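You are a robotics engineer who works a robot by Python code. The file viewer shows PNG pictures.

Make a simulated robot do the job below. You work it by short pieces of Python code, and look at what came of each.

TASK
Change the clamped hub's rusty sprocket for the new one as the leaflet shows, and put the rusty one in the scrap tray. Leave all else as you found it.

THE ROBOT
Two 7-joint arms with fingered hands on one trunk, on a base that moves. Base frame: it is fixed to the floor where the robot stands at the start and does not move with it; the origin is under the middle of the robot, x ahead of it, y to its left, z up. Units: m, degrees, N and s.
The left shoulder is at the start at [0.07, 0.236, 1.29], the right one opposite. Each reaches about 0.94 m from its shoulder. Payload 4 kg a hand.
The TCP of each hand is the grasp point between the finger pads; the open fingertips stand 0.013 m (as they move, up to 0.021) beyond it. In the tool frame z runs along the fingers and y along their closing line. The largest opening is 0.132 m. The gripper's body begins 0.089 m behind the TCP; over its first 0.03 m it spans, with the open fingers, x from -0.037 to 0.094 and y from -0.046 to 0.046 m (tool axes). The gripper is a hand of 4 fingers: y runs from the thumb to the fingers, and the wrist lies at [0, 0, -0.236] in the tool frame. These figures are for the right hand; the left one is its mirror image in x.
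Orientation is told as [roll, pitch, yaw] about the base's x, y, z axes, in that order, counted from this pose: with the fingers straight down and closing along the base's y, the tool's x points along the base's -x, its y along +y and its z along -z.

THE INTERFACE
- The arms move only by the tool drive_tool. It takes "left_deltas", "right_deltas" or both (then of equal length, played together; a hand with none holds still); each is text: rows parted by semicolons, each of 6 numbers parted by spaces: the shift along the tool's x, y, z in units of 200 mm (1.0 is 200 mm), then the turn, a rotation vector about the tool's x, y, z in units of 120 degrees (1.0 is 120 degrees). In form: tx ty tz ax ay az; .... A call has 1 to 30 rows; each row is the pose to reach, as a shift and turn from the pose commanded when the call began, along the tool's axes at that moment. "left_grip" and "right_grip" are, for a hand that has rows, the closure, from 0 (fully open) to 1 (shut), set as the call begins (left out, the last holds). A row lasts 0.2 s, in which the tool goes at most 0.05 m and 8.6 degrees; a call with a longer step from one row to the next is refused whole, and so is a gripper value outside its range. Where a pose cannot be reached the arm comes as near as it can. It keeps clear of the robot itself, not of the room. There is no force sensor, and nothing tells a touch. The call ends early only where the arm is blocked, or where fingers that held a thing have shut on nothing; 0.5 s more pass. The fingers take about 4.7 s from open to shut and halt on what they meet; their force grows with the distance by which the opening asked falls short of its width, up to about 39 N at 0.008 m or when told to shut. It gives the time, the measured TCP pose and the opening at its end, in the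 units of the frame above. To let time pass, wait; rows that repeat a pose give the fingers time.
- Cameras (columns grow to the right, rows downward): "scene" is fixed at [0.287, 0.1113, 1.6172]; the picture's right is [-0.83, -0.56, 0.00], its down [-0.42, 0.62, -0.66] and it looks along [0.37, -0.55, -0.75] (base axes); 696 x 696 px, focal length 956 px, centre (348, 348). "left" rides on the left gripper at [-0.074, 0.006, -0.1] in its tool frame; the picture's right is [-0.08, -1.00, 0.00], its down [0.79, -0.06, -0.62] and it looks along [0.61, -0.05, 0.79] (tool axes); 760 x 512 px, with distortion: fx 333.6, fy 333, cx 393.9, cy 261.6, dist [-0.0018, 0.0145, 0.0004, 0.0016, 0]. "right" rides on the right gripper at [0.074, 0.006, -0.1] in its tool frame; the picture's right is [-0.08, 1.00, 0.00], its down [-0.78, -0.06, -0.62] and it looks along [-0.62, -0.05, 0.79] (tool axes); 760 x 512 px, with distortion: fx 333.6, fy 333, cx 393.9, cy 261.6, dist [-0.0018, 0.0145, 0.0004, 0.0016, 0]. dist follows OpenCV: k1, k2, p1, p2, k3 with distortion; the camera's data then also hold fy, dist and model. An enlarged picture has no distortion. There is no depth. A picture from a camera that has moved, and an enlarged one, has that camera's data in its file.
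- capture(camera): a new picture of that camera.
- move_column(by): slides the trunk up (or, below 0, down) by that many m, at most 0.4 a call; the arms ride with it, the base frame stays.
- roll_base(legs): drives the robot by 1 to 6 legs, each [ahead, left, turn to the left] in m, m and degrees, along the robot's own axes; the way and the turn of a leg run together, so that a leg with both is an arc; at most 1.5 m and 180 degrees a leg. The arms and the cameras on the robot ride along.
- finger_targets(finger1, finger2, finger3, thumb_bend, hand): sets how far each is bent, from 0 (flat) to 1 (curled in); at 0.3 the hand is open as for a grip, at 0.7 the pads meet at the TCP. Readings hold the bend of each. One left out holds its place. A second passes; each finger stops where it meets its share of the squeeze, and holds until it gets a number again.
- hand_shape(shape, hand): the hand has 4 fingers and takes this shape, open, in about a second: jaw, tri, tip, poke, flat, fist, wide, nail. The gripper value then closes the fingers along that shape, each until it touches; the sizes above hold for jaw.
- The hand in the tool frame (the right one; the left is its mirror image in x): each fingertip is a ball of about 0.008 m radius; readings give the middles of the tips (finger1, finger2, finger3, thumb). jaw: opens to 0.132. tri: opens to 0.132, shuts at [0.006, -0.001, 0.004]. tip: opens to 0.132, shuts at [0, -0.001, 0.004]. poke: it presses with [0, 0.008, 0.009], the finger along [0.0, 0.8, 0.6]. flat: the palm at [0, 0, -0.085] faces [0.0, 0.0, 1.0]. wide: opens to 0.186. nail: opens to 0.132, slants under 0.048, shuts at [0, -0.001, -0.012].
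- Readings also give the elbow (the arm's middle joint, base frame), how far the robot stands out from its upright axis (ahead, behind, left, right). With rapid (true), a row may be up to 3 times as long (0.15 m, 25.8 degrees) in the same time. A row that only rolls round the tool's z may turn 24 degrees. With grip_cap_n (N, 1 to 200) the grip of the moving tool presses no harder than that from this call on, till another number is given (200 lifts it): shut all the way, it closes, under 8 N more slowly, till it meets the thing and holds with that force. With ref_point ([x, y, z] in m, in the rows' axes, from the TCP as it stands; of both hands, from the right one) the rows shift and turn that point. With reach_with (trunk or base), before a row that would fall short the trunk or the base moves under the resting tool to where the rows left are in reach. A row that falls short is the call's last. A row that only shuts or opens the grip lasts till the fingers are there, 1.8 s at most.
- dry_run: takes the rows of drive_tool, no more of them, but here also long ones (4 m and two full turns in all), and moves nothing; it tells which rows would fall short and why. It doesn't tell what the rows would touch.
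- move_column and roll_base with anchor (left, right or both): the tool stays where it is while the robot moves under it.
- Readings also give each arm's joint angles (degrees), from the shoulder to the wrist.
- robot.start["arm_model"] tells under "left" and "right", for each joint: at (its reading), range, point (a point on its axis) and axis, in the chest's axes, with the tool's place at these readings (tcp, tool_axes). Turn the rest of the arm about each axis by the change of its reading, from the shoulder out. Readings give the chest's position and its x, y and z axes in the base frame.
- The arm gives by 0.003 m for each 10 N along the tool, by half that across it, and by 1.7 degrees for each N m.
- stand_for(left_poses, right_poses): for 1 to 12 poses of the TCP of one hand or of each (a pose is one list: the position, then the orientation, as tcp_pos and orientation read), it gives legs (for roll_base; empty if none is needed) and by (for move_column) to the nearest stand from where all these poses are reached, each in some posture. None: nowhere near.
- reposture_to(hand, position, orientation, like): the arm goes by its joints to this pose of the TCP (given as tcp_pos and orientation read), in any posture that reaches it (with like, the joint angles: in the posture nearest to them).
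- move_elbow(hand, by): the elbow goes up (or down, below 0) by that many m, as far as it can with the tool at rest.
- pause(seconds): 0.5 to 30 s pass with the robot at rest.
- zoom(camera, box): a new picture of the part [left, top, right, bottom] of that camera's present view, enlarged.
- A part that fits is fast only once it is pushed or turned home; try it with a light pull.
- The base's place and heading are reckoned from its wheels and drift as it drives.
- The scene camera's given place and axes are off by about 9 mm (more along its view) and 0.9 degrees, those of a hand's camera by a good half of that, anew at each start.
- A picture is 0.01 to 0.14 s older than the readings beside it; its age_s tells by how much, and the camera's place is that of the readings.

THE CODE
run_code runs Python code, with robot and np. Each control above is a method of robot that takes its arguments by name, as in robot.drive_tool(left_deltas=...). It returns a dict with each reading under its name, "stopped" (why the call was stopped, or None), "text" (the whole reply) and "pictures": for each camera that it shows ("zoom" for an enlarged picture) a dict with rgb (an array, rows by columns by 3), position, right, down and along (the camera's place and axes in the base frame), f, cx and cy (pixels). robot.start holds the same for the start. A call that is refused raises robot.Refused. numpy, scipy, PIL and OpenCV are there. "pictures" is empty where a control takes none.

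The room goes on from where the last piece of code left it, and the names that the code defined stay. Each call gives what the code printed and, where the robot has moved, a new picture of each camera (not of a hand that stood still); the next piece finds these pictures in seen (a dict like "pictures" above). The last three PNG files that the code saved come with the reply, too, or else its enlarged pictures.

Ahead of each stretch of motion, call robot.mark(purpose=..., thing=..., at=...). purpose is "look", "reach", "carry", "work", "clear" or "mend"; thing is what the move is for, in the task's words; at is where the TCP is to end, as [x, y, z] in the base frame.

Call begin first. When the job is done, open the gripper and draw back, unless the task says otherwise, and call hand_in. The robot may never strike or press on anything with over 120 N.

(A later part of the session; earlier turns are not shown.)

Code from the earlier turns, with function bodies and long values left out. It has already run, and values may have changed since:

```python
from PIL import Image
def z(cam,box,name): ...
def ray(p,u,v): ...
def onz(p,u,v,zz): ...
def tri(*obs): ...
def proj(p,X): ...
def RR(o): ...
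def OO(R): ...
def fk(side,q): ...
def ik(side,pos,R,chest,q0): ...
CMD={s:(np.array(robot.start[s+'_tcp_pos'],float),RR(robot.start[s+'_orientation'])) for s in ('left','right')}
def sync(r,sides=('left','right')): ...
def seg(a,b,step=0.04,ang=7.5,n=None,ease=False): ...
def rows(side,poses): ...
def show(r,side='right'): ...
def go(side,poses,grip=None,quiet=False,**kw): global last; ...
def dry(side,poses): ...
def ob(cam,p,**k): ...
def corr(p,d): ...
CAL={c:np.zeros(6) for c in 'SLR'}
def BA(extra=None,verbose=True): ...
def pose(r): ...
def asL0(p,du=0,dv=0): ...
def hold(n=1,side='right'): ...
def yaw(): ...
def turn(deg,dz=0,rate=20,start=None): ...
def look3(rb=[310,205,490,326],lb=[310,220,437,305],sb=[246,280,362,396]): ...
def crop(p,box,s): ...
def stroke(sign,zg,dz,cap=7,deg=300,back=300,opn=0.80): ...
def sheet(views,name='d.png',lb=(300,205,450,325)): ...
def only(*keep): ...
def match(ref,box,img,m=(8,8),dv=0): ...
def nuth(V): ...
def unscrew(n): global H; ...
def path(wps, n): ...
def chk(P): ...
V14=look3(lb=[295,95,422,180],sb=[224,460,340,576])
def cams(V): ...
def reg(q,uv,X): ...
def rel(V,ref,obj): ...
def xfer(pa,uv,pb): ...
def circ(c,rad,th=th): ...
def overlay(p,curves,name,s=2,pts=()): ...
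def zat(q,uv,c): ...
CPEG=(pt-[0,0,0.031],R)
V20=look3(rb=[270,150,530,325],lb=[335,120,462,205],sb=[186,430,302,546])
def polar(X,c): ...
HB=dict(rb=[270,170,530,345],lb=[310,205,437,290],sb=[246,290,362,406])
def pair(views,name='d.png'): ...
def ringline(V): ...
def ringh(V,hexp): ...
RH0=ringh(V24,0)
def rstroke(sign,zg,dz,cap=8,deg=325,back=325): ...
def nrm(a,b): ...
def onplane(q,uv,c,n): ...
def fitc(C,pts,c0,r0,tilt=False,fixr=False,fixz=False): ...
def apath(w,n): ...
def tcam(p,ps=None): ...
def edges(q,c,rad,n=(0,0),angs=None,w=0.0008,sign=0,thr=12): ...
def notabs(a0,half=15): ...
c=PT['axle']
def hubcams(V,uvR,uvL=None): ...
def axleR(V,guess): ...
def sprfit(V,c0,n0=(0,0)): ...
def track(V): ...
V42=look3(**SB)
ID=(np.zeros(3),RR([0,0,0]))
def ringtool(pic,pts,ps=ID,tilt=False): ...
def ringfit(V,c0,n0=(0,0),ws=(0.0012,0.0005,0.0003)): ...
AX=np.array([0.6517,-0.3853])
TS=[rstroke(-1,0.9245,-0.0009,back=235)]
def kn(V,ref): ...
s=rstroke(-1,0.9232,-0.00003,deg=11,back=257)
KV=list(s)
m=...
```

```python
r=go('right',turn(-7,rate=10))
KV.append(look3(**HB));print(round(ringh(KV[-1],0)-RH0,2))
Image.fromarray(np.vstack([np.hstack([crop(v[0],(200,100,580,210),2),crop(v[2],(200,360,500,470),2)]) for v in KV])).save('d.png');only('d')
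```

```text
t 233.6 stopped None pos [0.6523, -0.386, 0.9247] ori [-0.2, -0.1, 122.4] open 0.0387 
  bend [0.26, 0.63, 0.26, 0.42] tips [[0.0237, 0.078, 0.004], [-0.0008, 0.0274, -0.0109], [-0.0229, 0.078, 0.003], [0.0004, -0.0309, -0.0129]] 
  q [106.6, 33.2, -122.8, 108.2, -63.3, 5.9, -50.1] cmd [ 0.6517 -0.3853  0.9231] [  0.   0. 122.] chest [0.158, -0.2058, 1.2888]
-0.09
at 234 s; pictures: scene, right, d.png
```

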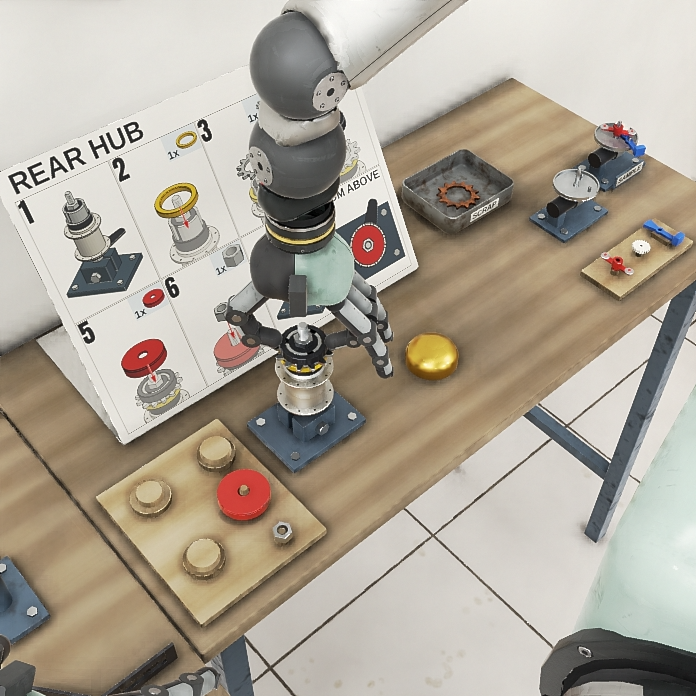

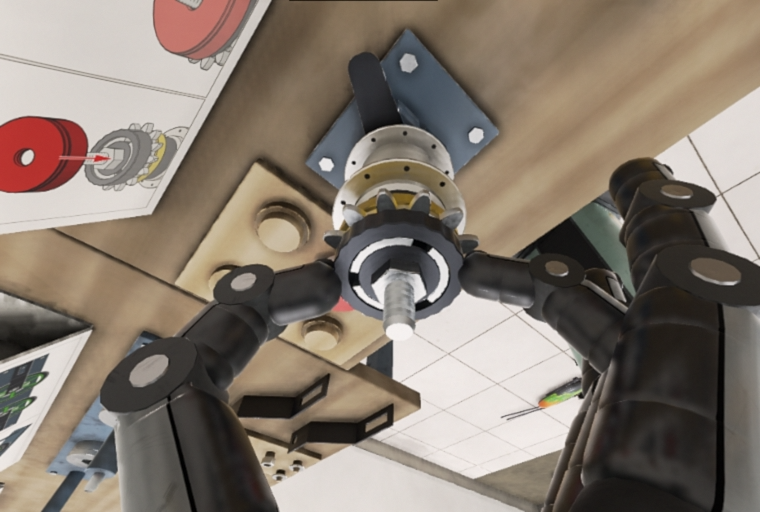

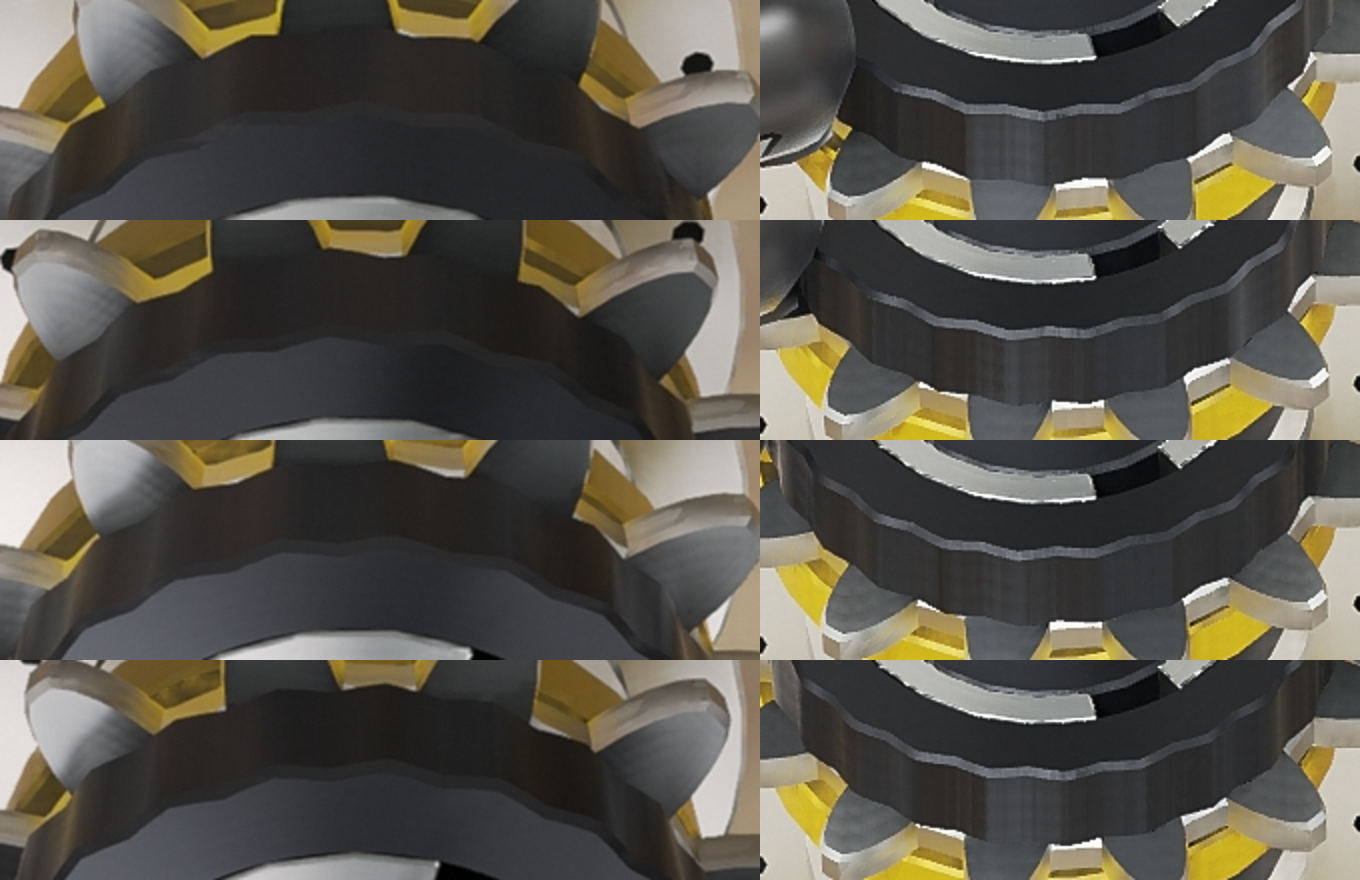

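```python
for dgr in (10,10,8):
    r=go('right',turn(-dgr,rate=10),quiet=True)
    KV.append(look3(**HB));print(round(ringh(KV[-1],0)-RH0,2),r['right_opening'],r['right_orientation'])
p,R=CMD['right']
r=go('right',[(p+[0,0,0.0028],R)])
KV.append(look3(**HB));print('pulled',round(ringh(KV[-1],0)-RH0,2))
Image.fromarray(np.vstack([np.hstack([crop(v[0],(200,100,580,210),2),crop(v[2],(200,360,500,470),2)]) for v in KV[3:]])).save('d.png');only('b','d')
```

```text
-0.15 0.039 [-0.4, -0.2, 112.8]
-0.15 0.039 [-0.2, 0.1, 102.3]
-0.15 0.0388 [-0.2, -0.1, 94.3]
t 235.9 stopped None pos [0.6519, -0.3869, 0.925] ori [-0.1, -0.1, 94.2] open 0.0383 
  bend [0.26, 0.63, 0.26, 0.42] tips [[0.0237, 0.078, 0.004], [-0.0008, 0.0274, -0.0109], [-0.0229, 0.078, 0.003], [0.0006, -0.0296, -0.0132]] 
  q [105.0, 34.3, -120.1, 108.1, -65.6, 5.2, -22.6] cmd [ 0.6517 -0.3853  0.9259] [ 0.  0. 94.] chest [0.1594, -0.2057, 1.2883]
pulled -0.15
at 236 s; pictures: scene, right, b.png, d.png
```

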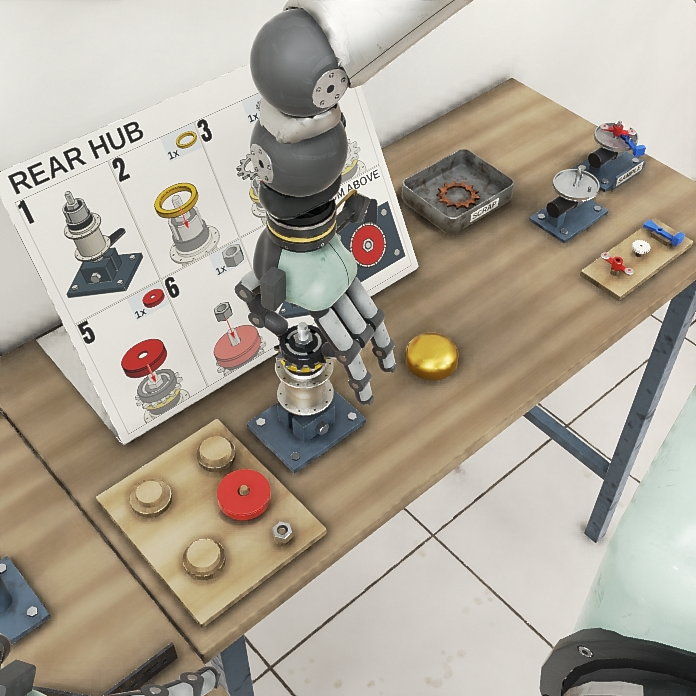

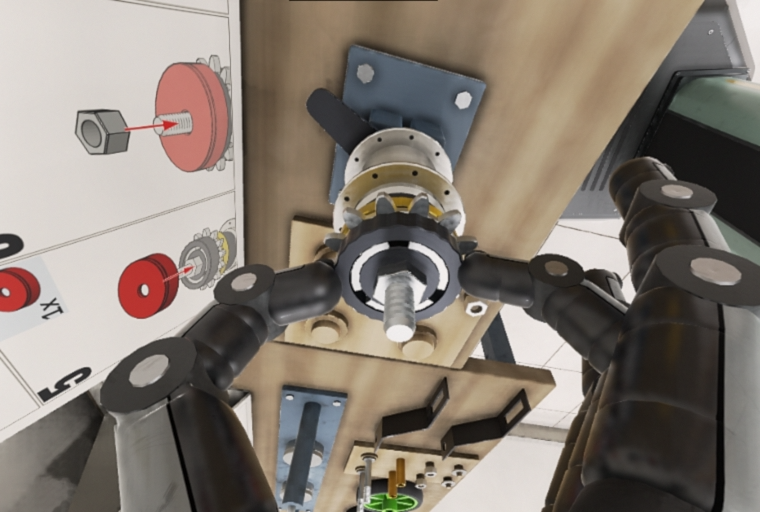

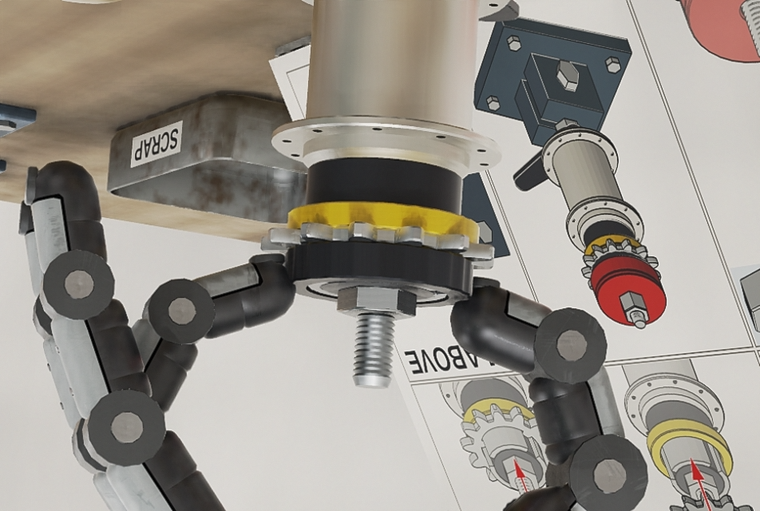

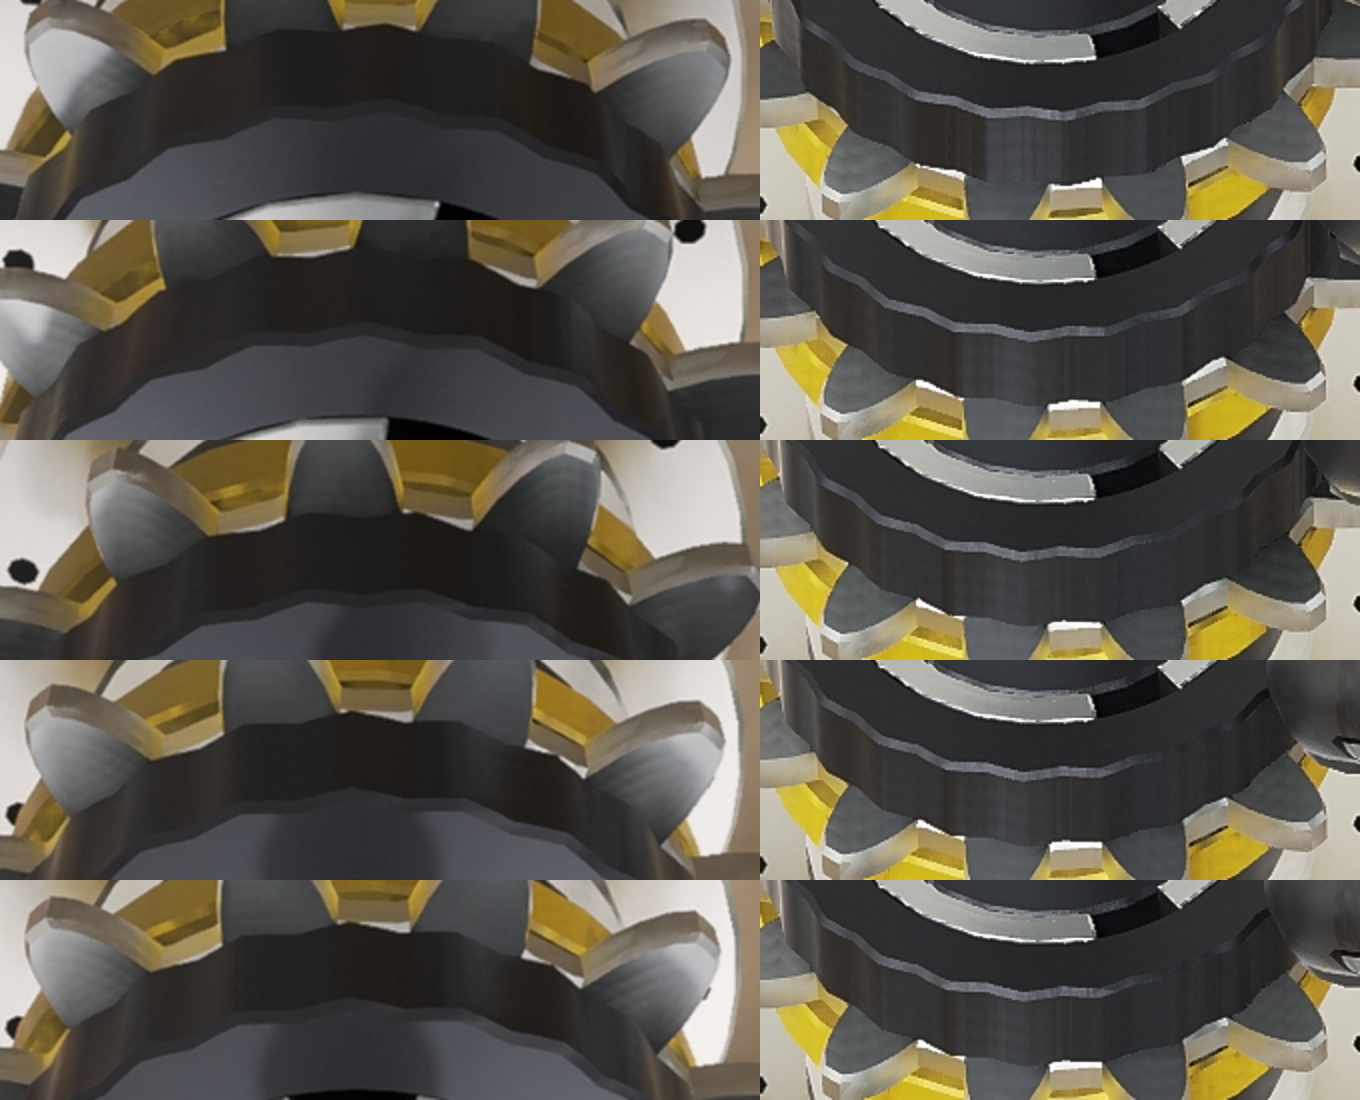

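```python
p,R=CMD['right']
robot.mark(purpose='clear',thing='black lockring',at=[p[0],p[1],0.985])
P=hold(1)+[(p+[0,0,h],RR([0,0,y])) for h,y in ((0.008,94),(0.024,97),(0.044,104),(0.059,111))]
r=go('right',P,grip=0.632,grip_cap_n=20,quiet=True)
robot.mark(purpose='reach',thing='red cap',at=CPEG[0].tolist())
r=robot.hand_shape(shape='jaw',hand='right')
p=CMD['right'][0];t=CPEG[0]+[-0.0008,-0.0003,0]
P=apath([(0,*p,111),(4,0.647,-0.31,0.982,133),(7,t[0],t[1]-0.001,0.935,148),(10,t[0],t[1],0.868,150),(12,t[0],t[1],0.85,150)],12)
r=go('right',P,grip=0.52)
CB=dict(rb=[270,150,530,325],lb=[325,110,475,211],sb=[186,430,302,546])
V51=look3(**CB)
```

```text
t 241.9 stopped None pos [0.6438, -0.2693, 0.8517] ori [-0.1, 0.2, 149.9] open 0.063 
  bend [0.51, 0.51, 0.51, 0.51] tips [[0.0235, 0.0387, 0.0049], [0.0005, 0.0393, 0.0052], [-0.0226, 0.0395, 0.0057], [-0.0006, -0.0412, 0.0042]] 
  q [97.9, 13.3, -124.5, 98.1, -56.6, 3.0, -66.6] cmd [ 0.6438 -0.2698  0.85  ] [  0.   0. 150.] chest [0.1581, -0.2048, 1.2902]
at 242 s; pictures: scene, right, a.png, b.png, c.png
```

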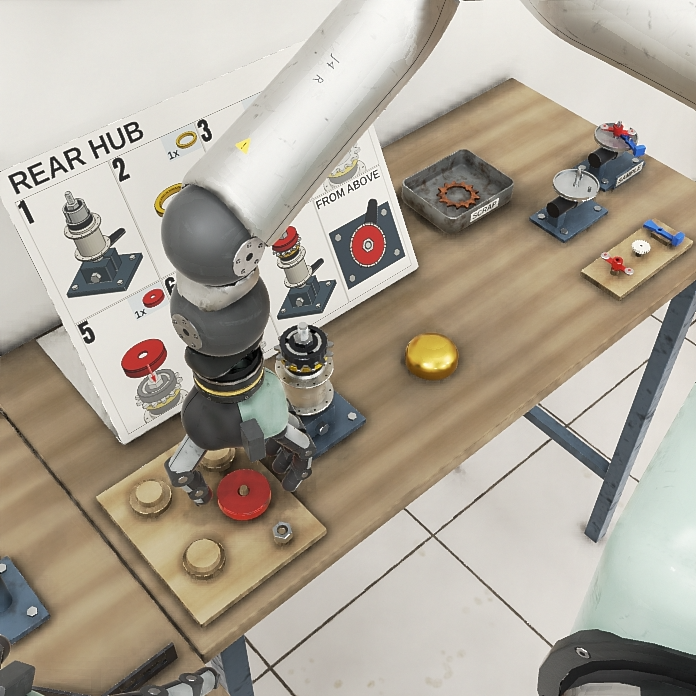

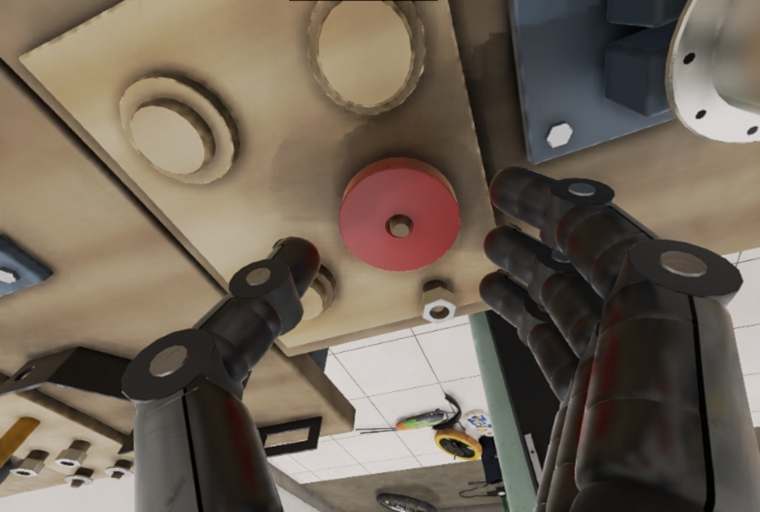

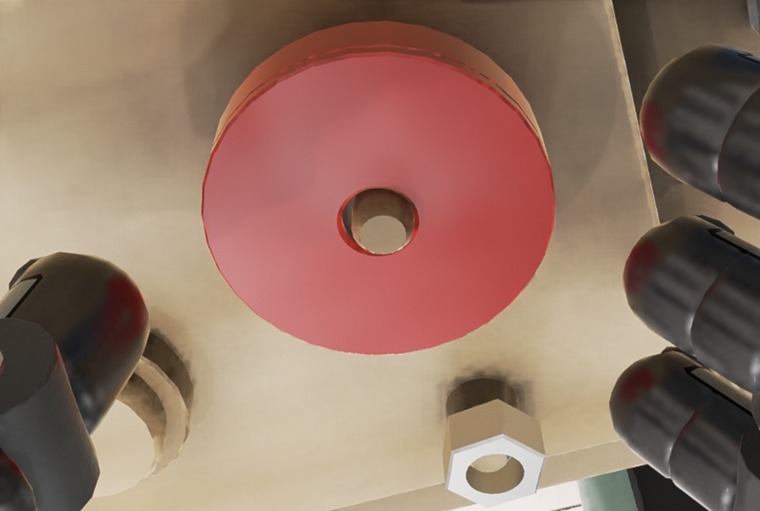

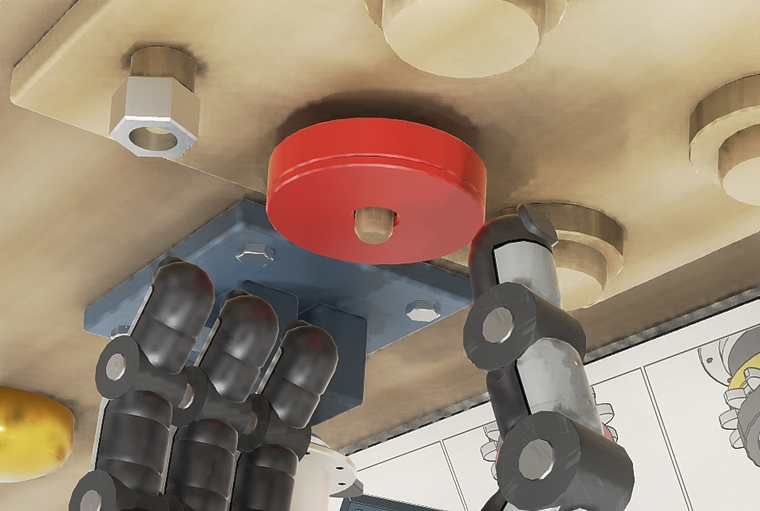

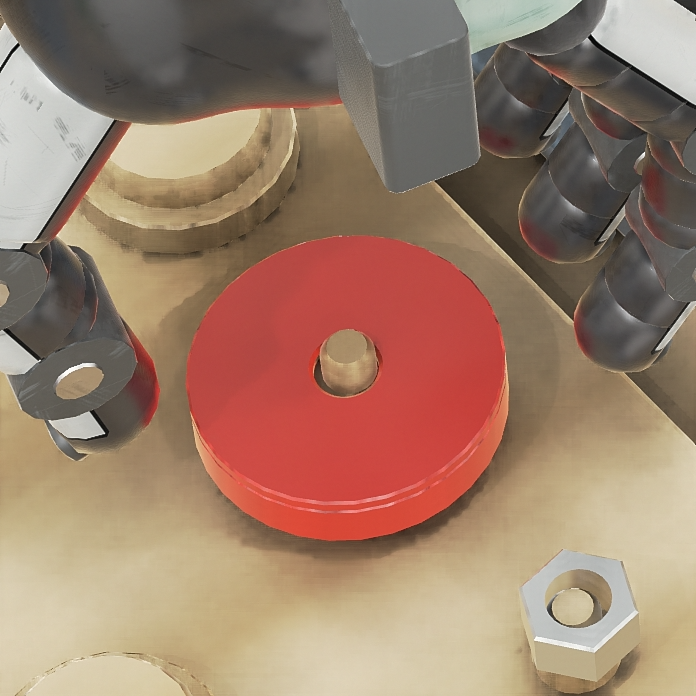

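```python
def disctool(pic,pts,rad,ps=ID):
    q=tcam(pic,ps);c0=onplane(q,[np.mean(pts,0)],ps[0]+[0,0,-0.005],nrm(0,0))[0]
    a=fitc([q],[pts],c0,rad,fixr=True);t=ps[1].T@(a[:3]-ps[0]);print('tool',(t*1000).round(2));return t
t0=disctool(V20[0],[(189,305),(389,152),(591,300),(390,470)],.0253)
t1=disctool(V51[0],[(202,208),(378,53),(555,203),(378,354)],.0253)
p,R=CMD['right'];t0[:2]=[0,0.0002]
t=p+R@(t1-t0)+[0,0,0.0005];print(t)
if np.linalg.norm(t-CPEG[0])<0.003:
    r=go('right',[(t+[0,0,h],R) for h in (0.015,0.006,0.001,0)],quiet=True)
    r=go('right',hold(1),grip=1.0,grip_cap_n=12)
    V52=look3(**CB)
    robot.mark(purpose='carry',thing='red cap',at=[*AX,0.9415])
    if 0.036<r['right_opening']<0.043:
        P=apath([(0,*t,150),(2,t[0],t[1],0.845,150),(6,t[0],t[1]-0.008,0.96,140),(9,t[0]+0.004,t[1]-0.075,0.988,129),(12,*AX,0.982,125),(14,*AX,0.972,125)],14)
        r=go('right',P)
        V53=look3(rb=[270,130,530,305],lb=[310,230,437,315],sb=[246,280,362,396])
```

```text
c [0.48 0.95 2.18] r 25.3 tilt [-0.  0.] rms 0.07 4
tool [-0.48  0.95 -2.18]
  c [ -1.15  -0.25 -21.52] r 25.3 tilt [ 0. -0.] rms 0.03 4
tool [ 1.15 -0.25 21.52]
[ 0.645  -0.27    0.8268]
t 245.4 stopped None pos [0.6457, -0.2688, 0.8264] ori [-0.1, 0.3, 149.9] open 0.0398 
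  bend [0.64, 0.56, 0.61, 0.55] tips [[0.0228, 0.0188, 0.0059], [0.0004, 0.0304, 0.0048], [-0.0233, 0.0222, 0.0046], [0.0002, -0.0333, 0.0036]] 
  q [95.2, 12.5, -125.7, 95.4, -55.1, 1.7, -68.1] cmd [ 0.645  -0.27    0.8268] [  0.   0. 150.] chest [0.158, -0.205, 1.2902]
t 248.7 stopped None pos [0.6511, -0.3849, 0.9718] ori [0.2, 0.3, 125.2] open 0.0398 
  bend [0.64, 0.56, 0.62, 0.55] tips [[0.0236, 0.018, 0.0049], [0.0004, 0.0304, 0.0048], [-0.0233, 0.0222, 0.0046], [0.0002, -0.0333, 0.0036]] 
  q [111.8, 34.0, -120.1, 110.4, -67.8, 10.5, -51.6] cmd [ 0.6517 -0.3853  0.972 ] [  0.   0. 125.] chest [0.1587, -0.2061, 1.2886]
at 249 s; pictures: scene, right, a.png, b.png, c.png
```

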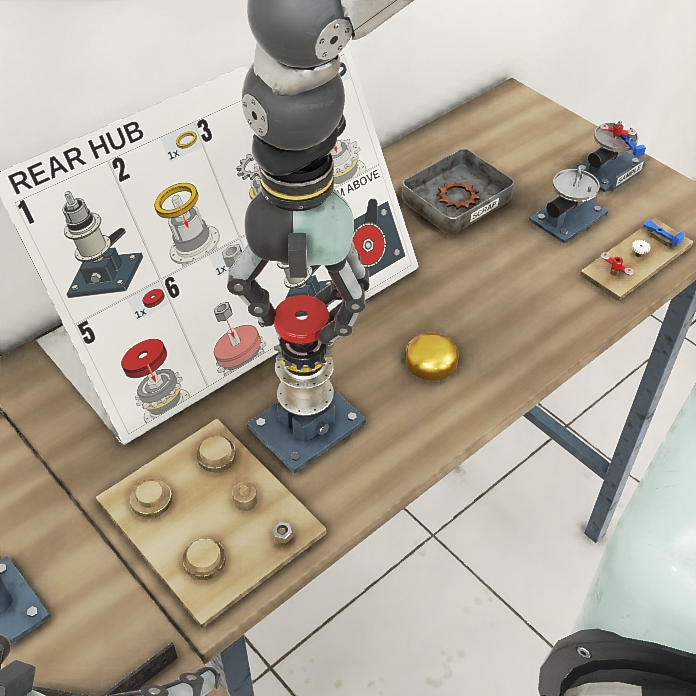

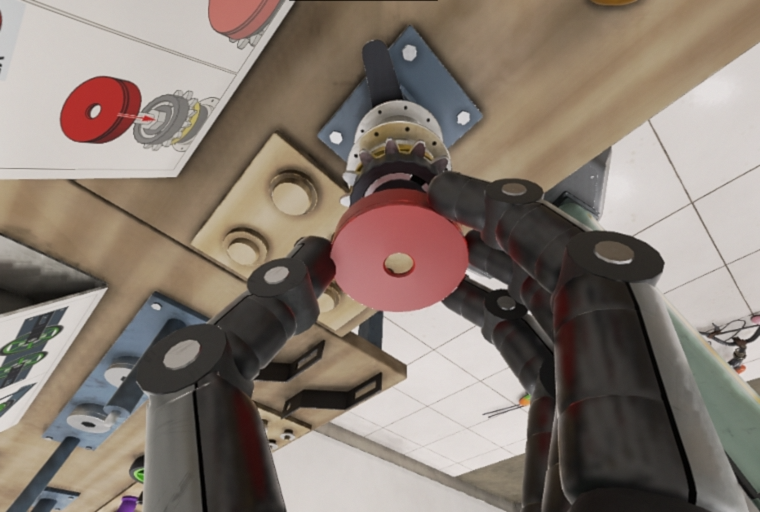

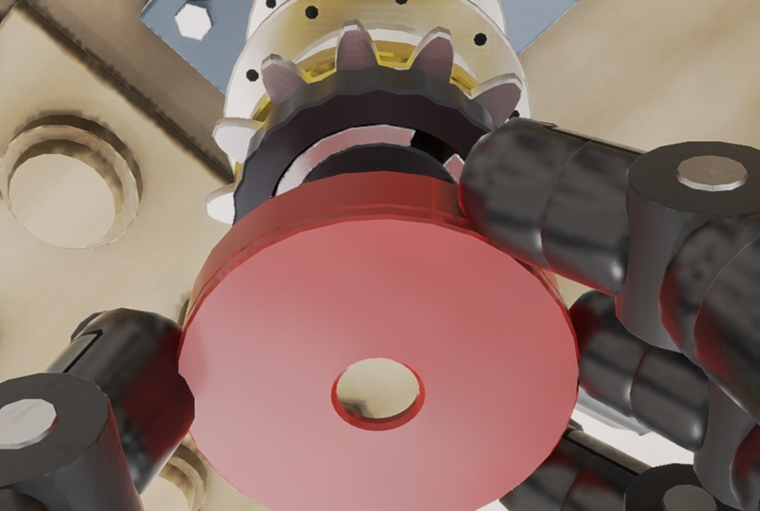

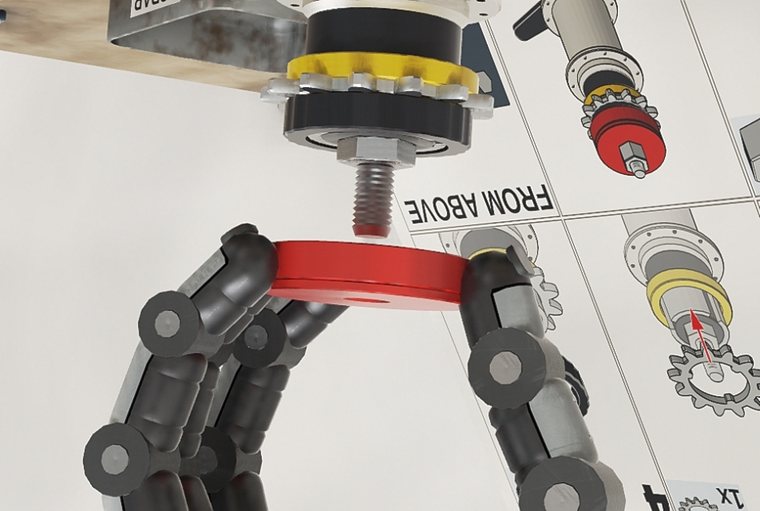

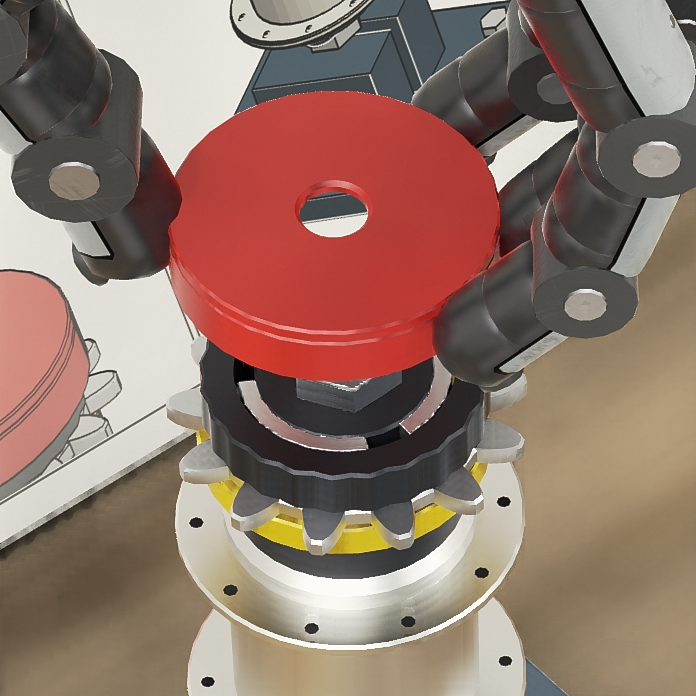

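```python
GC=np.array([c[0]+.01735*np.cos(np.radians(-76.4)),c[1]+.01735*np.sin(np.radians(-76.4)),.9333])
print('check corner in V42',proj(hubcams(V42,(382,461))[0],GC),'seen (426,168)')
def over(V,uvR,uvL,uvS,uvG,uvAL):
    qR=reg(tcam(V[0]),uvG,GC)
    _,qL,qS=hubcams(V,(380,300),uvAL)
    for nm,o in (('all',[(qR,*uvR),(qL,*uvL),(qS,*uvS)]),('LS',[(qL,*uvL),(qS,*uvS)]),('RS',[(qR,*uvR),(qS,*uvS)])):
        X,e=tri(*o);print(nm,'need',((c-X)*1000).round(2),np.round(e,4))
over(V53,(378,394),(367,300),(334,209),(415,131),(372,236))
```

```text
check corner in V42 [424.5664 212.3836] seen (426,168)
all need [  0.41  -1.42 -15.69] [0.0004 0.0005 0.0003]
LS need [  0.84  -2.12 -16.15] [0. 0.]
RS need [  0.31  -1.45 -15.2 ] [0.0001 0.0001]
at 249 s; pictures: none, as the robot has not moved
```

```python
p,R=CMD['right']
r=go('right',[(p+[0.0003,-0.0014,-h],R) for h in (0.004,0.009,0.0125)])
V54=look3(rb=[270,150,530,325],lb=[310,230,437,315],sb=[246,280,362,396])
```

```text
t 249.6 stopped None pos [0.6508, -0.3875, 0.9613] ori [0.2, 0.3, 125.3] open 0.0398 
  bend [0.64, 0.56, 0.62, 0.55] tips [[0.0236, 0.018, 0.0049], [0.0004, 0.0304, 0.0048], [-0.0233, 0.0222, 0.0046], [0.0002, -0.0333, 0.0036]] 
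  q [110.4, 34.1, -120.6, 110.0, -67.0, 9.2, -52.1] cmd [ 0.652  -0.3867  0.9595] [  0.   0. 125.] chest [0.1586, -0.2061, 1.2886]
at 250 s; pictures: scene, right, a.png, b.png, c.png
```

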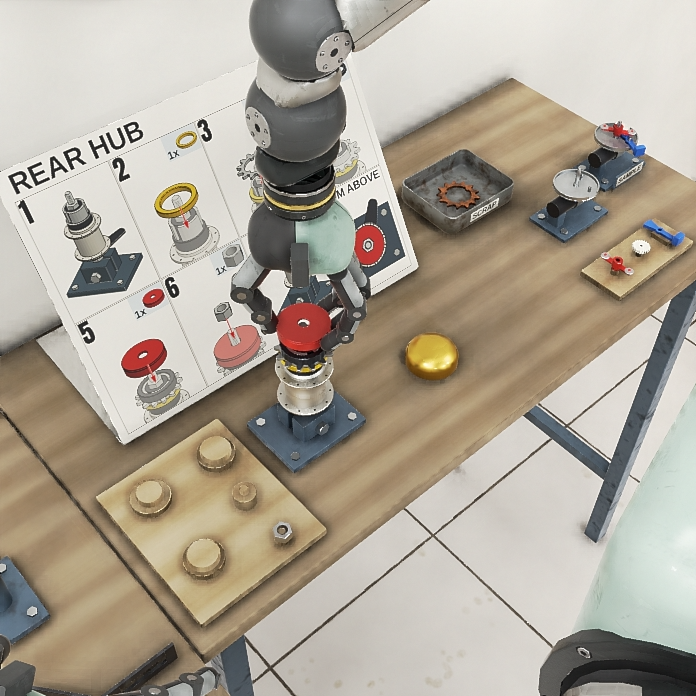

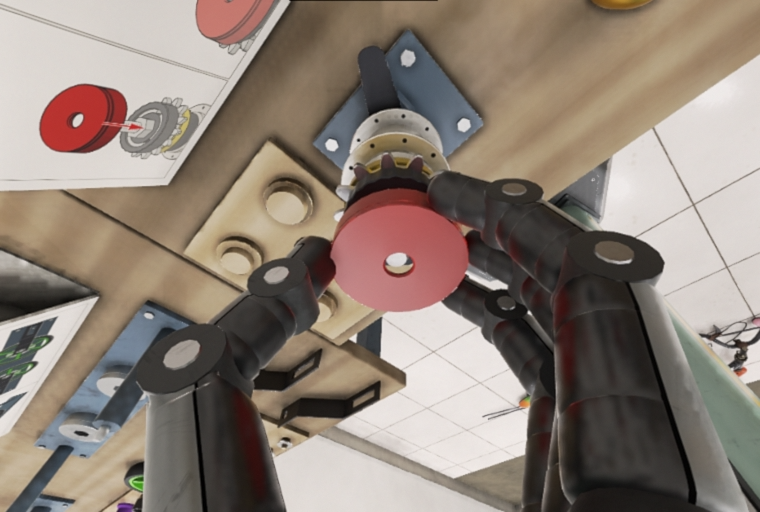

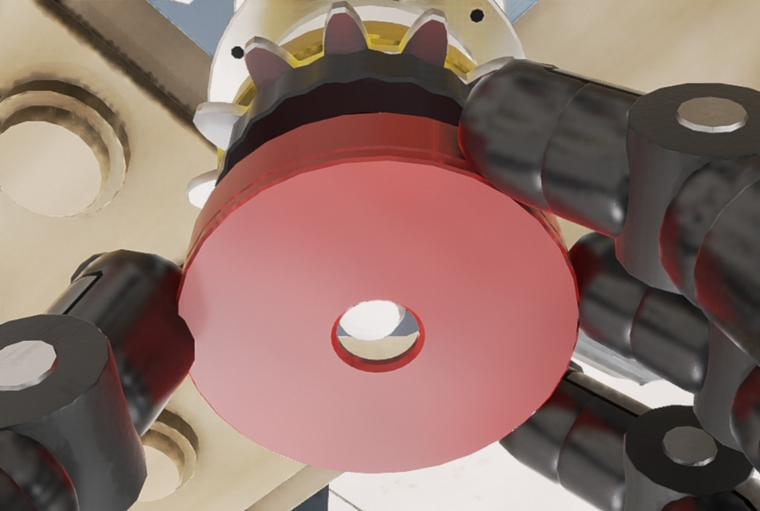

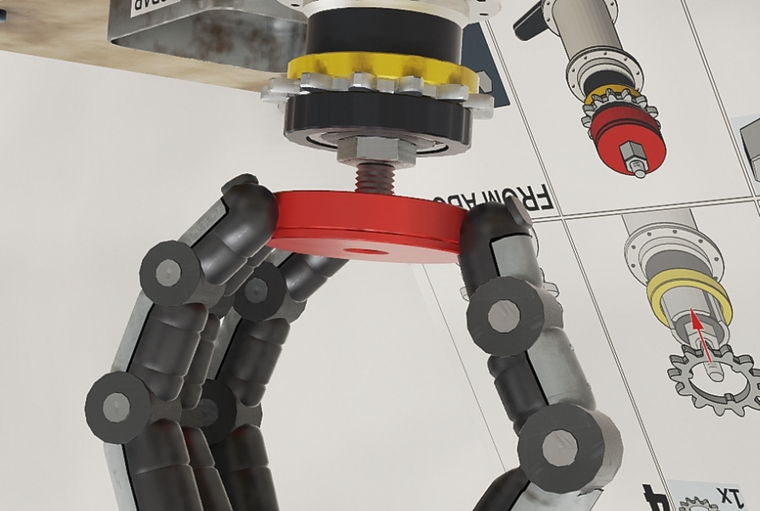

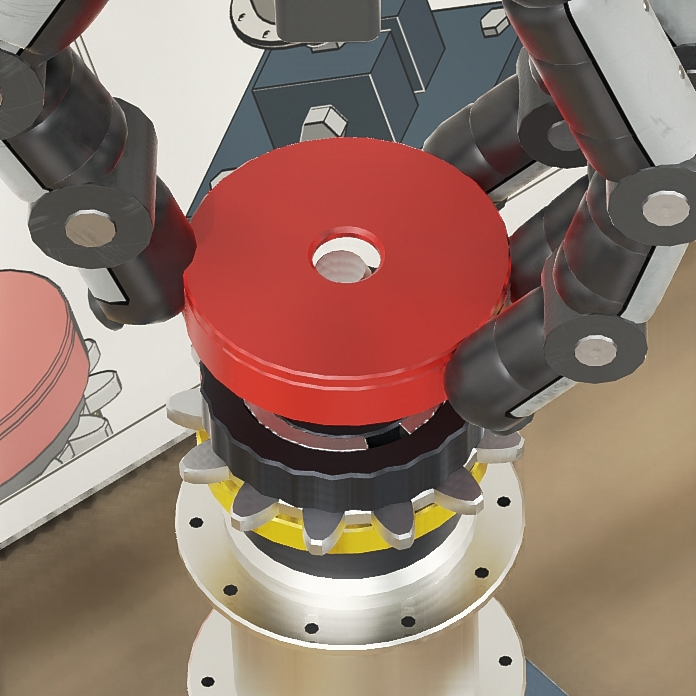

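```python
qR,qL,qS=hubcams(V54,(371,315.5),(372,236))
X,e=tri((qR,378,335.5),(qL,367,251),(qS,346,255.5));need=c-X;print(need*1000,e)
p,R=CMD['right'];D=X[2]-0.9429
pt=p+np.r_[need[:2]*0.85,0]
r=go('right',[(pt-[0,0,h],R) for h in (0.0005,0.0025,0.005,0.009,0.014,D-0.001,D+0.0003)])
V55=look3(rb=[270,160,530,335])
```

```text
[ 1.0326  0.1234 -3.7147] [9.04706970509802e-05, 0.00012907057353374113, 0.00014083282783506528]
t 251.4 stopped None pos [0.6538, -0.387, 0.9411] ori [0.2, 0.3, 125.3] open 0.0398 
  bend [0.64, 0.56, 0.62, 0.55] tips [[0.0236, 0.018, 0.0049], [0.0004, 0.0304, 0.0048], [-0.0233, 0.0222, 0.0046], [0.0002, -0.0333, 0.0036]] 
  q [108.7, 33.2, -122.3, 108.8, -64.8, 7.6, -52.5] cmd [ 0.6529 -0.3866  0.9406] [  0.   0. 125.] chest [0.1586, -0.2053, 1.2895]
at 251 s; pictures: scene, right, a.png, b.png, c.png
```

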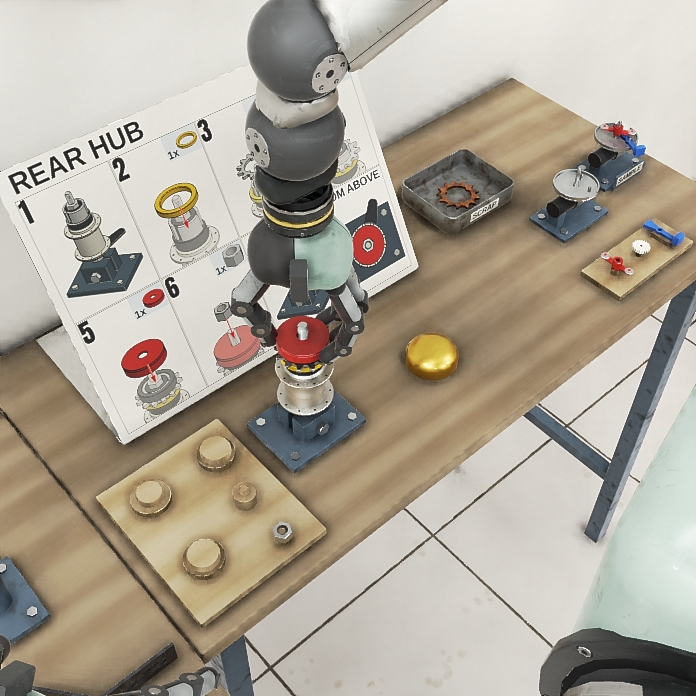

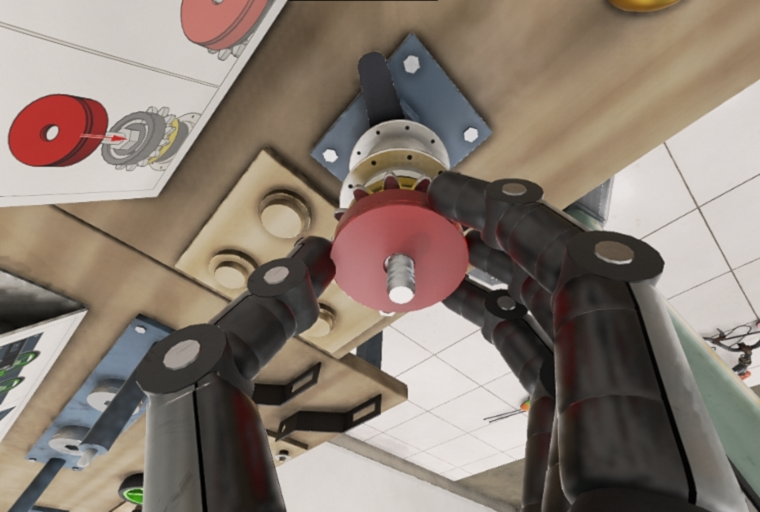

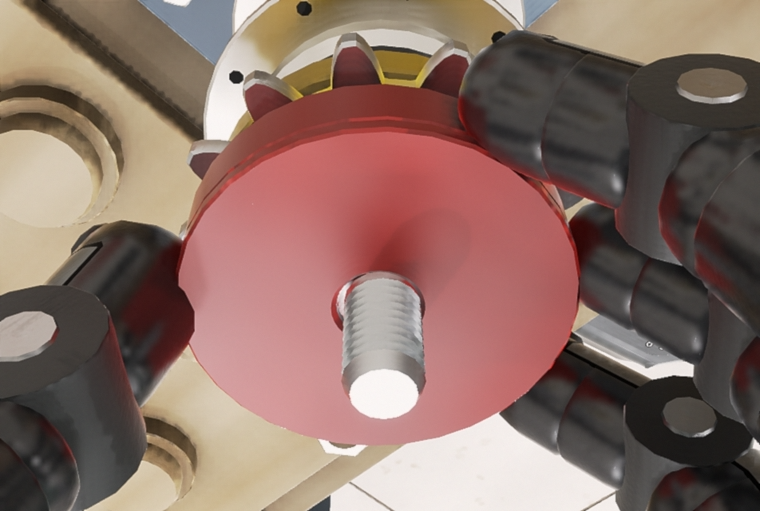

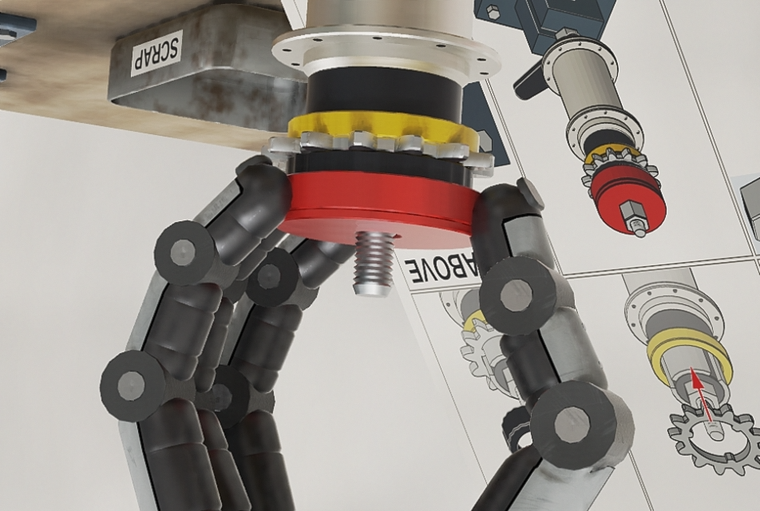

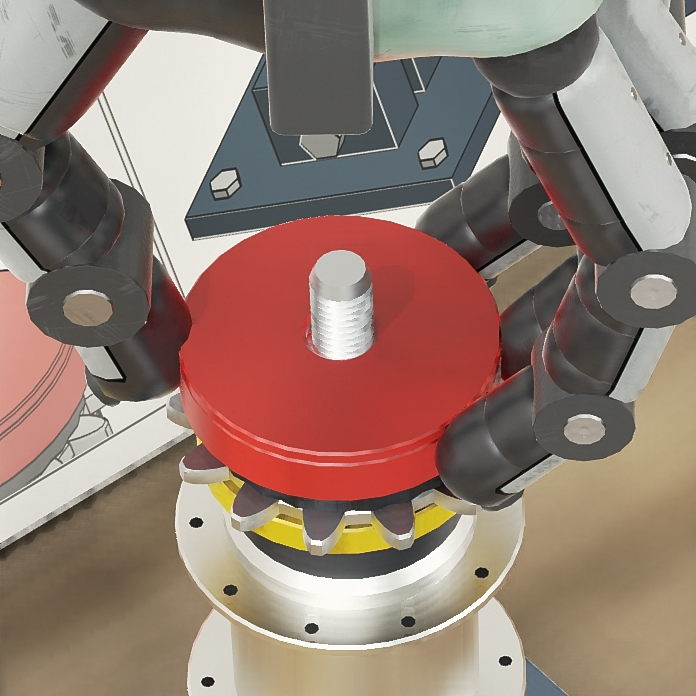

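```python
qS=corr(V51[2],CAL['S'])
K=[onz(qS,u,v,0.8258) for u,v in [(563,549),(621,561),(637,609),(594,650),(534,640),(521,590)]];cK=np.mean(K,0)
an,rad=polar(K,cK);print(cK,an%60,rad)
ny=(np.mean((an+10)%60)-10)+120; print('yaw',ny)
p,R=CMD['right']
robot.mark(purpose='clear',thing='red cap',at=[p[0],p[1],0.988])
r=go('right',hold(1)+[(p+[0,0,h],R) for h in (0.01,0.03,0.047)],grip=0.51,grip_cap_n=20,quiet=True)
t=np.array([0.5855,-0.2560,0.812])
robot.mark(purpose='reach',thing='hub nut',at=t.tolist())
r=robot.hand_shape(shape='nail',hand='right')
p=CMD['right'][0]
P=apath([(0,*p,125),(6,0.612,-0.305,0.98,138),(11,t[0],t[1],0.91,ny),(15,t[0],t[1],0.85,ny),(18,t[0],t[1],0.831,ny)],18)
r=go('right',P,grip=0.80)
NPB=dict(rb=[310,205,490,326],lb=[295,95,422,180],sb=[224,460,340,576])
V56=look3(**NPB)
```

```text
[ 0.5858 -0.2547  0.8258] [21.8988 22.0445 24.5914 22.2495 22.16   24.043 ] [9.6945 9.6209 9.5527 9.5289 9.9211 9.3842]
yaw 142.83120330756003
t 259.1 stopped None pos [0.5856, -0.2553, 0.8308] ori [-0.1, 0.0, 142.8] open 0.0258 
  bend [0.02, 0.68, 0.02, 0.51] tips [[0.0229, 0.1015, -0.012], [0.0002, 0.0209, -0.0104], [-0.024, 0.1007, -0.0097], [0.0003, -0.0231, -0.0117]] 
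  q [94.4, 12.7, -123.4, 105.8, -57.5, -4.5, -52.3] cmd [ 0.5855 -0.256   0.831 ] [  0.    0.  142.8] chest [0.1589, -0.2057, 1.2899]
at 259 s; pictures: scene, right, a.png, b.png, c.png
```

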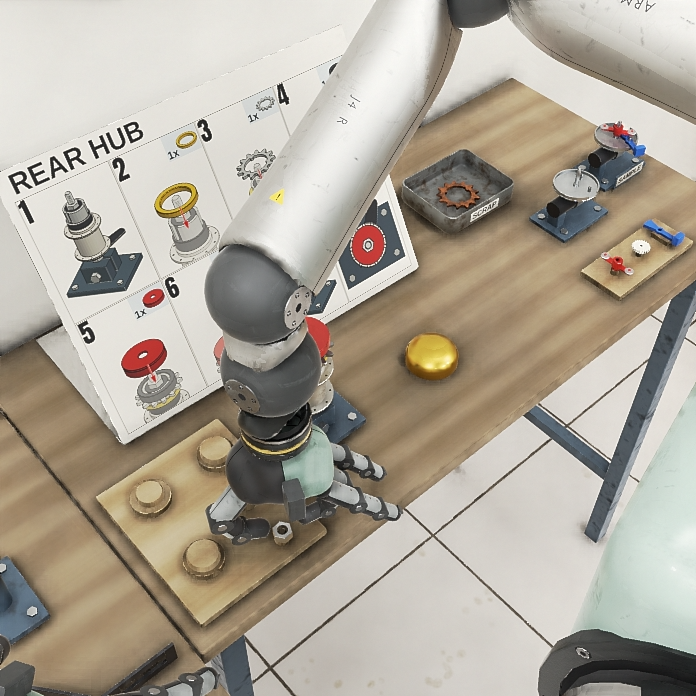

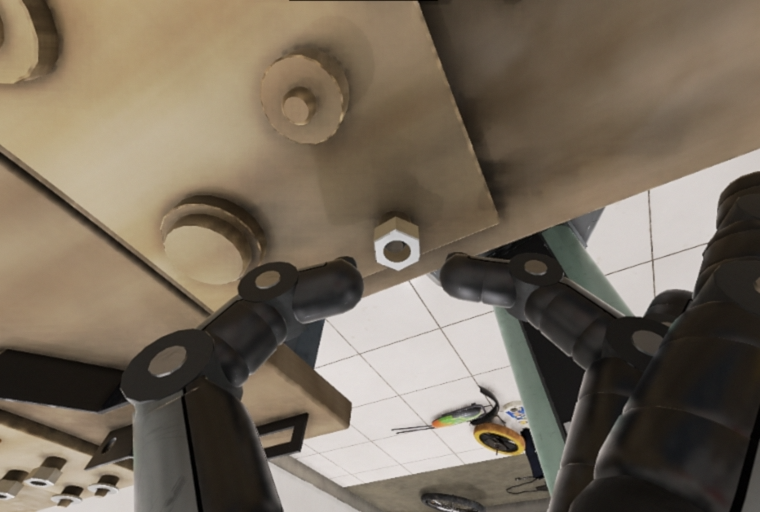

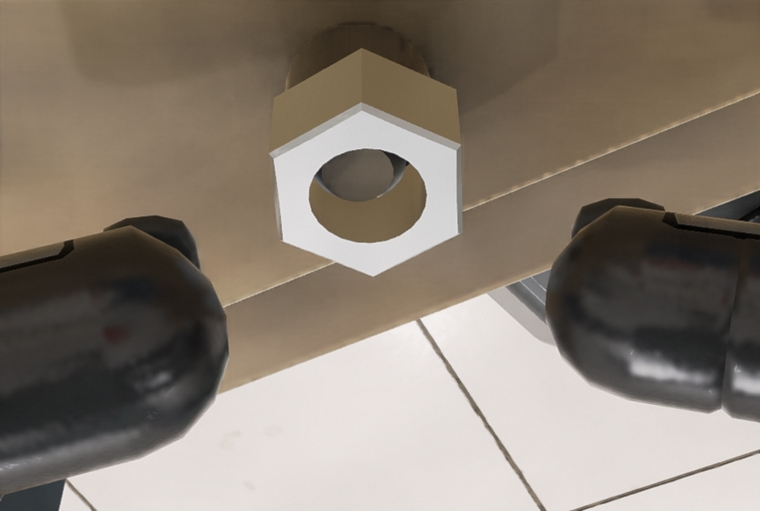

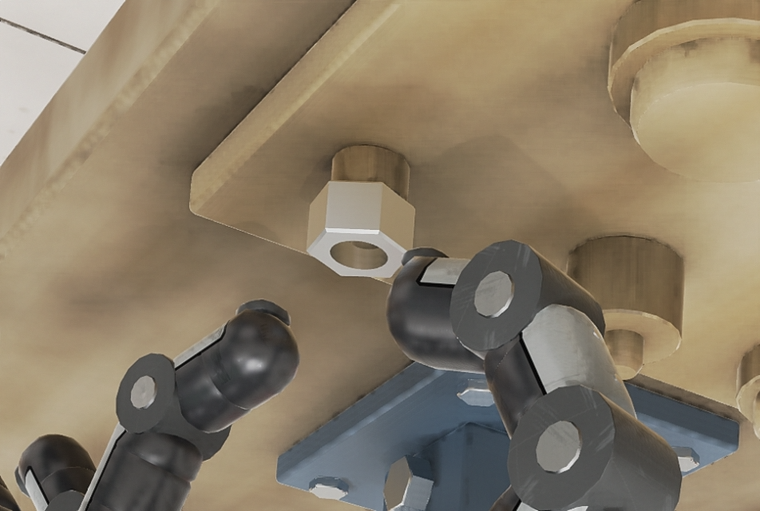

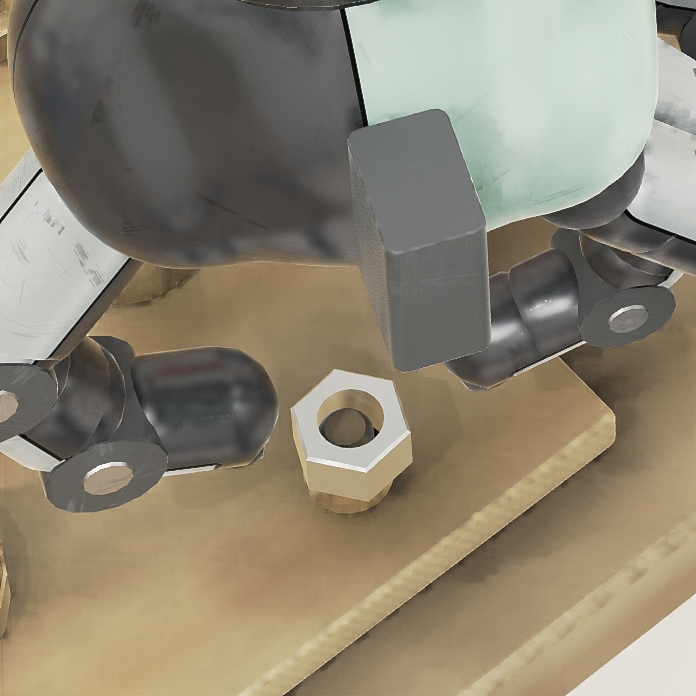

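```python
def nuttool(pic,pts):
    q=tcam(pic,ID);c0=onplane(q,[np.mean(pts,0)],np.array([0,0,0.005]),nrm(0,0))[0]
    a=fitc([q],[pts],c0,.0052,fixr=True)
    a=fitc([q],[edges(q,a[:3],a[3],angs=range(0,360,5),sign=1,w=0.0004,thr=6)],a[:3],.0052,fixr=True)
    return ID[1].T@a[:3]
t14=nuttool(V14[0],[(311,347),(376,297),(441,344),(376,394)])
t56=nuttool(V56[0],[(309,196),(368,148),(427,194),(368,243)])
print(t14*1000,t56*1000,(t56-t14)*1000)
q=tcam(V56[0],ID);print(ID[1].T@onz(q,368,195.3,-t14[2]-0.0214)*1000)
K=onplane(q,[(362,103),(460,146),(463,231),(374,276),(279,240),(270,154)],ID[1]@t56,nrm(0,0));print(polar(K,K.mean(0))[0]%60)
```

```text
c [-0.49 -0.54 15.81] r 5.2 tilt [-0.  0.] rms 0.03 4
  c [-0.83 -0.55 16.14] r 5.2 tilt [0. 0.] rms 0.02 72
  c [-2.66 -1.01 -1.23] r 5.2 tilt [-0.  0.] rms 0.01 4
  c [-2.21 -1.12 -1.86] r 5.2 tilt [0. 0.] rms 0.02 72
[  0.8255  -0.555  -16.1443] [ 2.2127 -1.1151  1.8616] [ 1.3872 -0.5601 18.0059]
[-0.1799 -1.2205  5.2557]
[58.6562 58.4942 59.5651 59.0115 58.5828 58.8065]
at 259 s; pictures: none, as the robot has not moved
```

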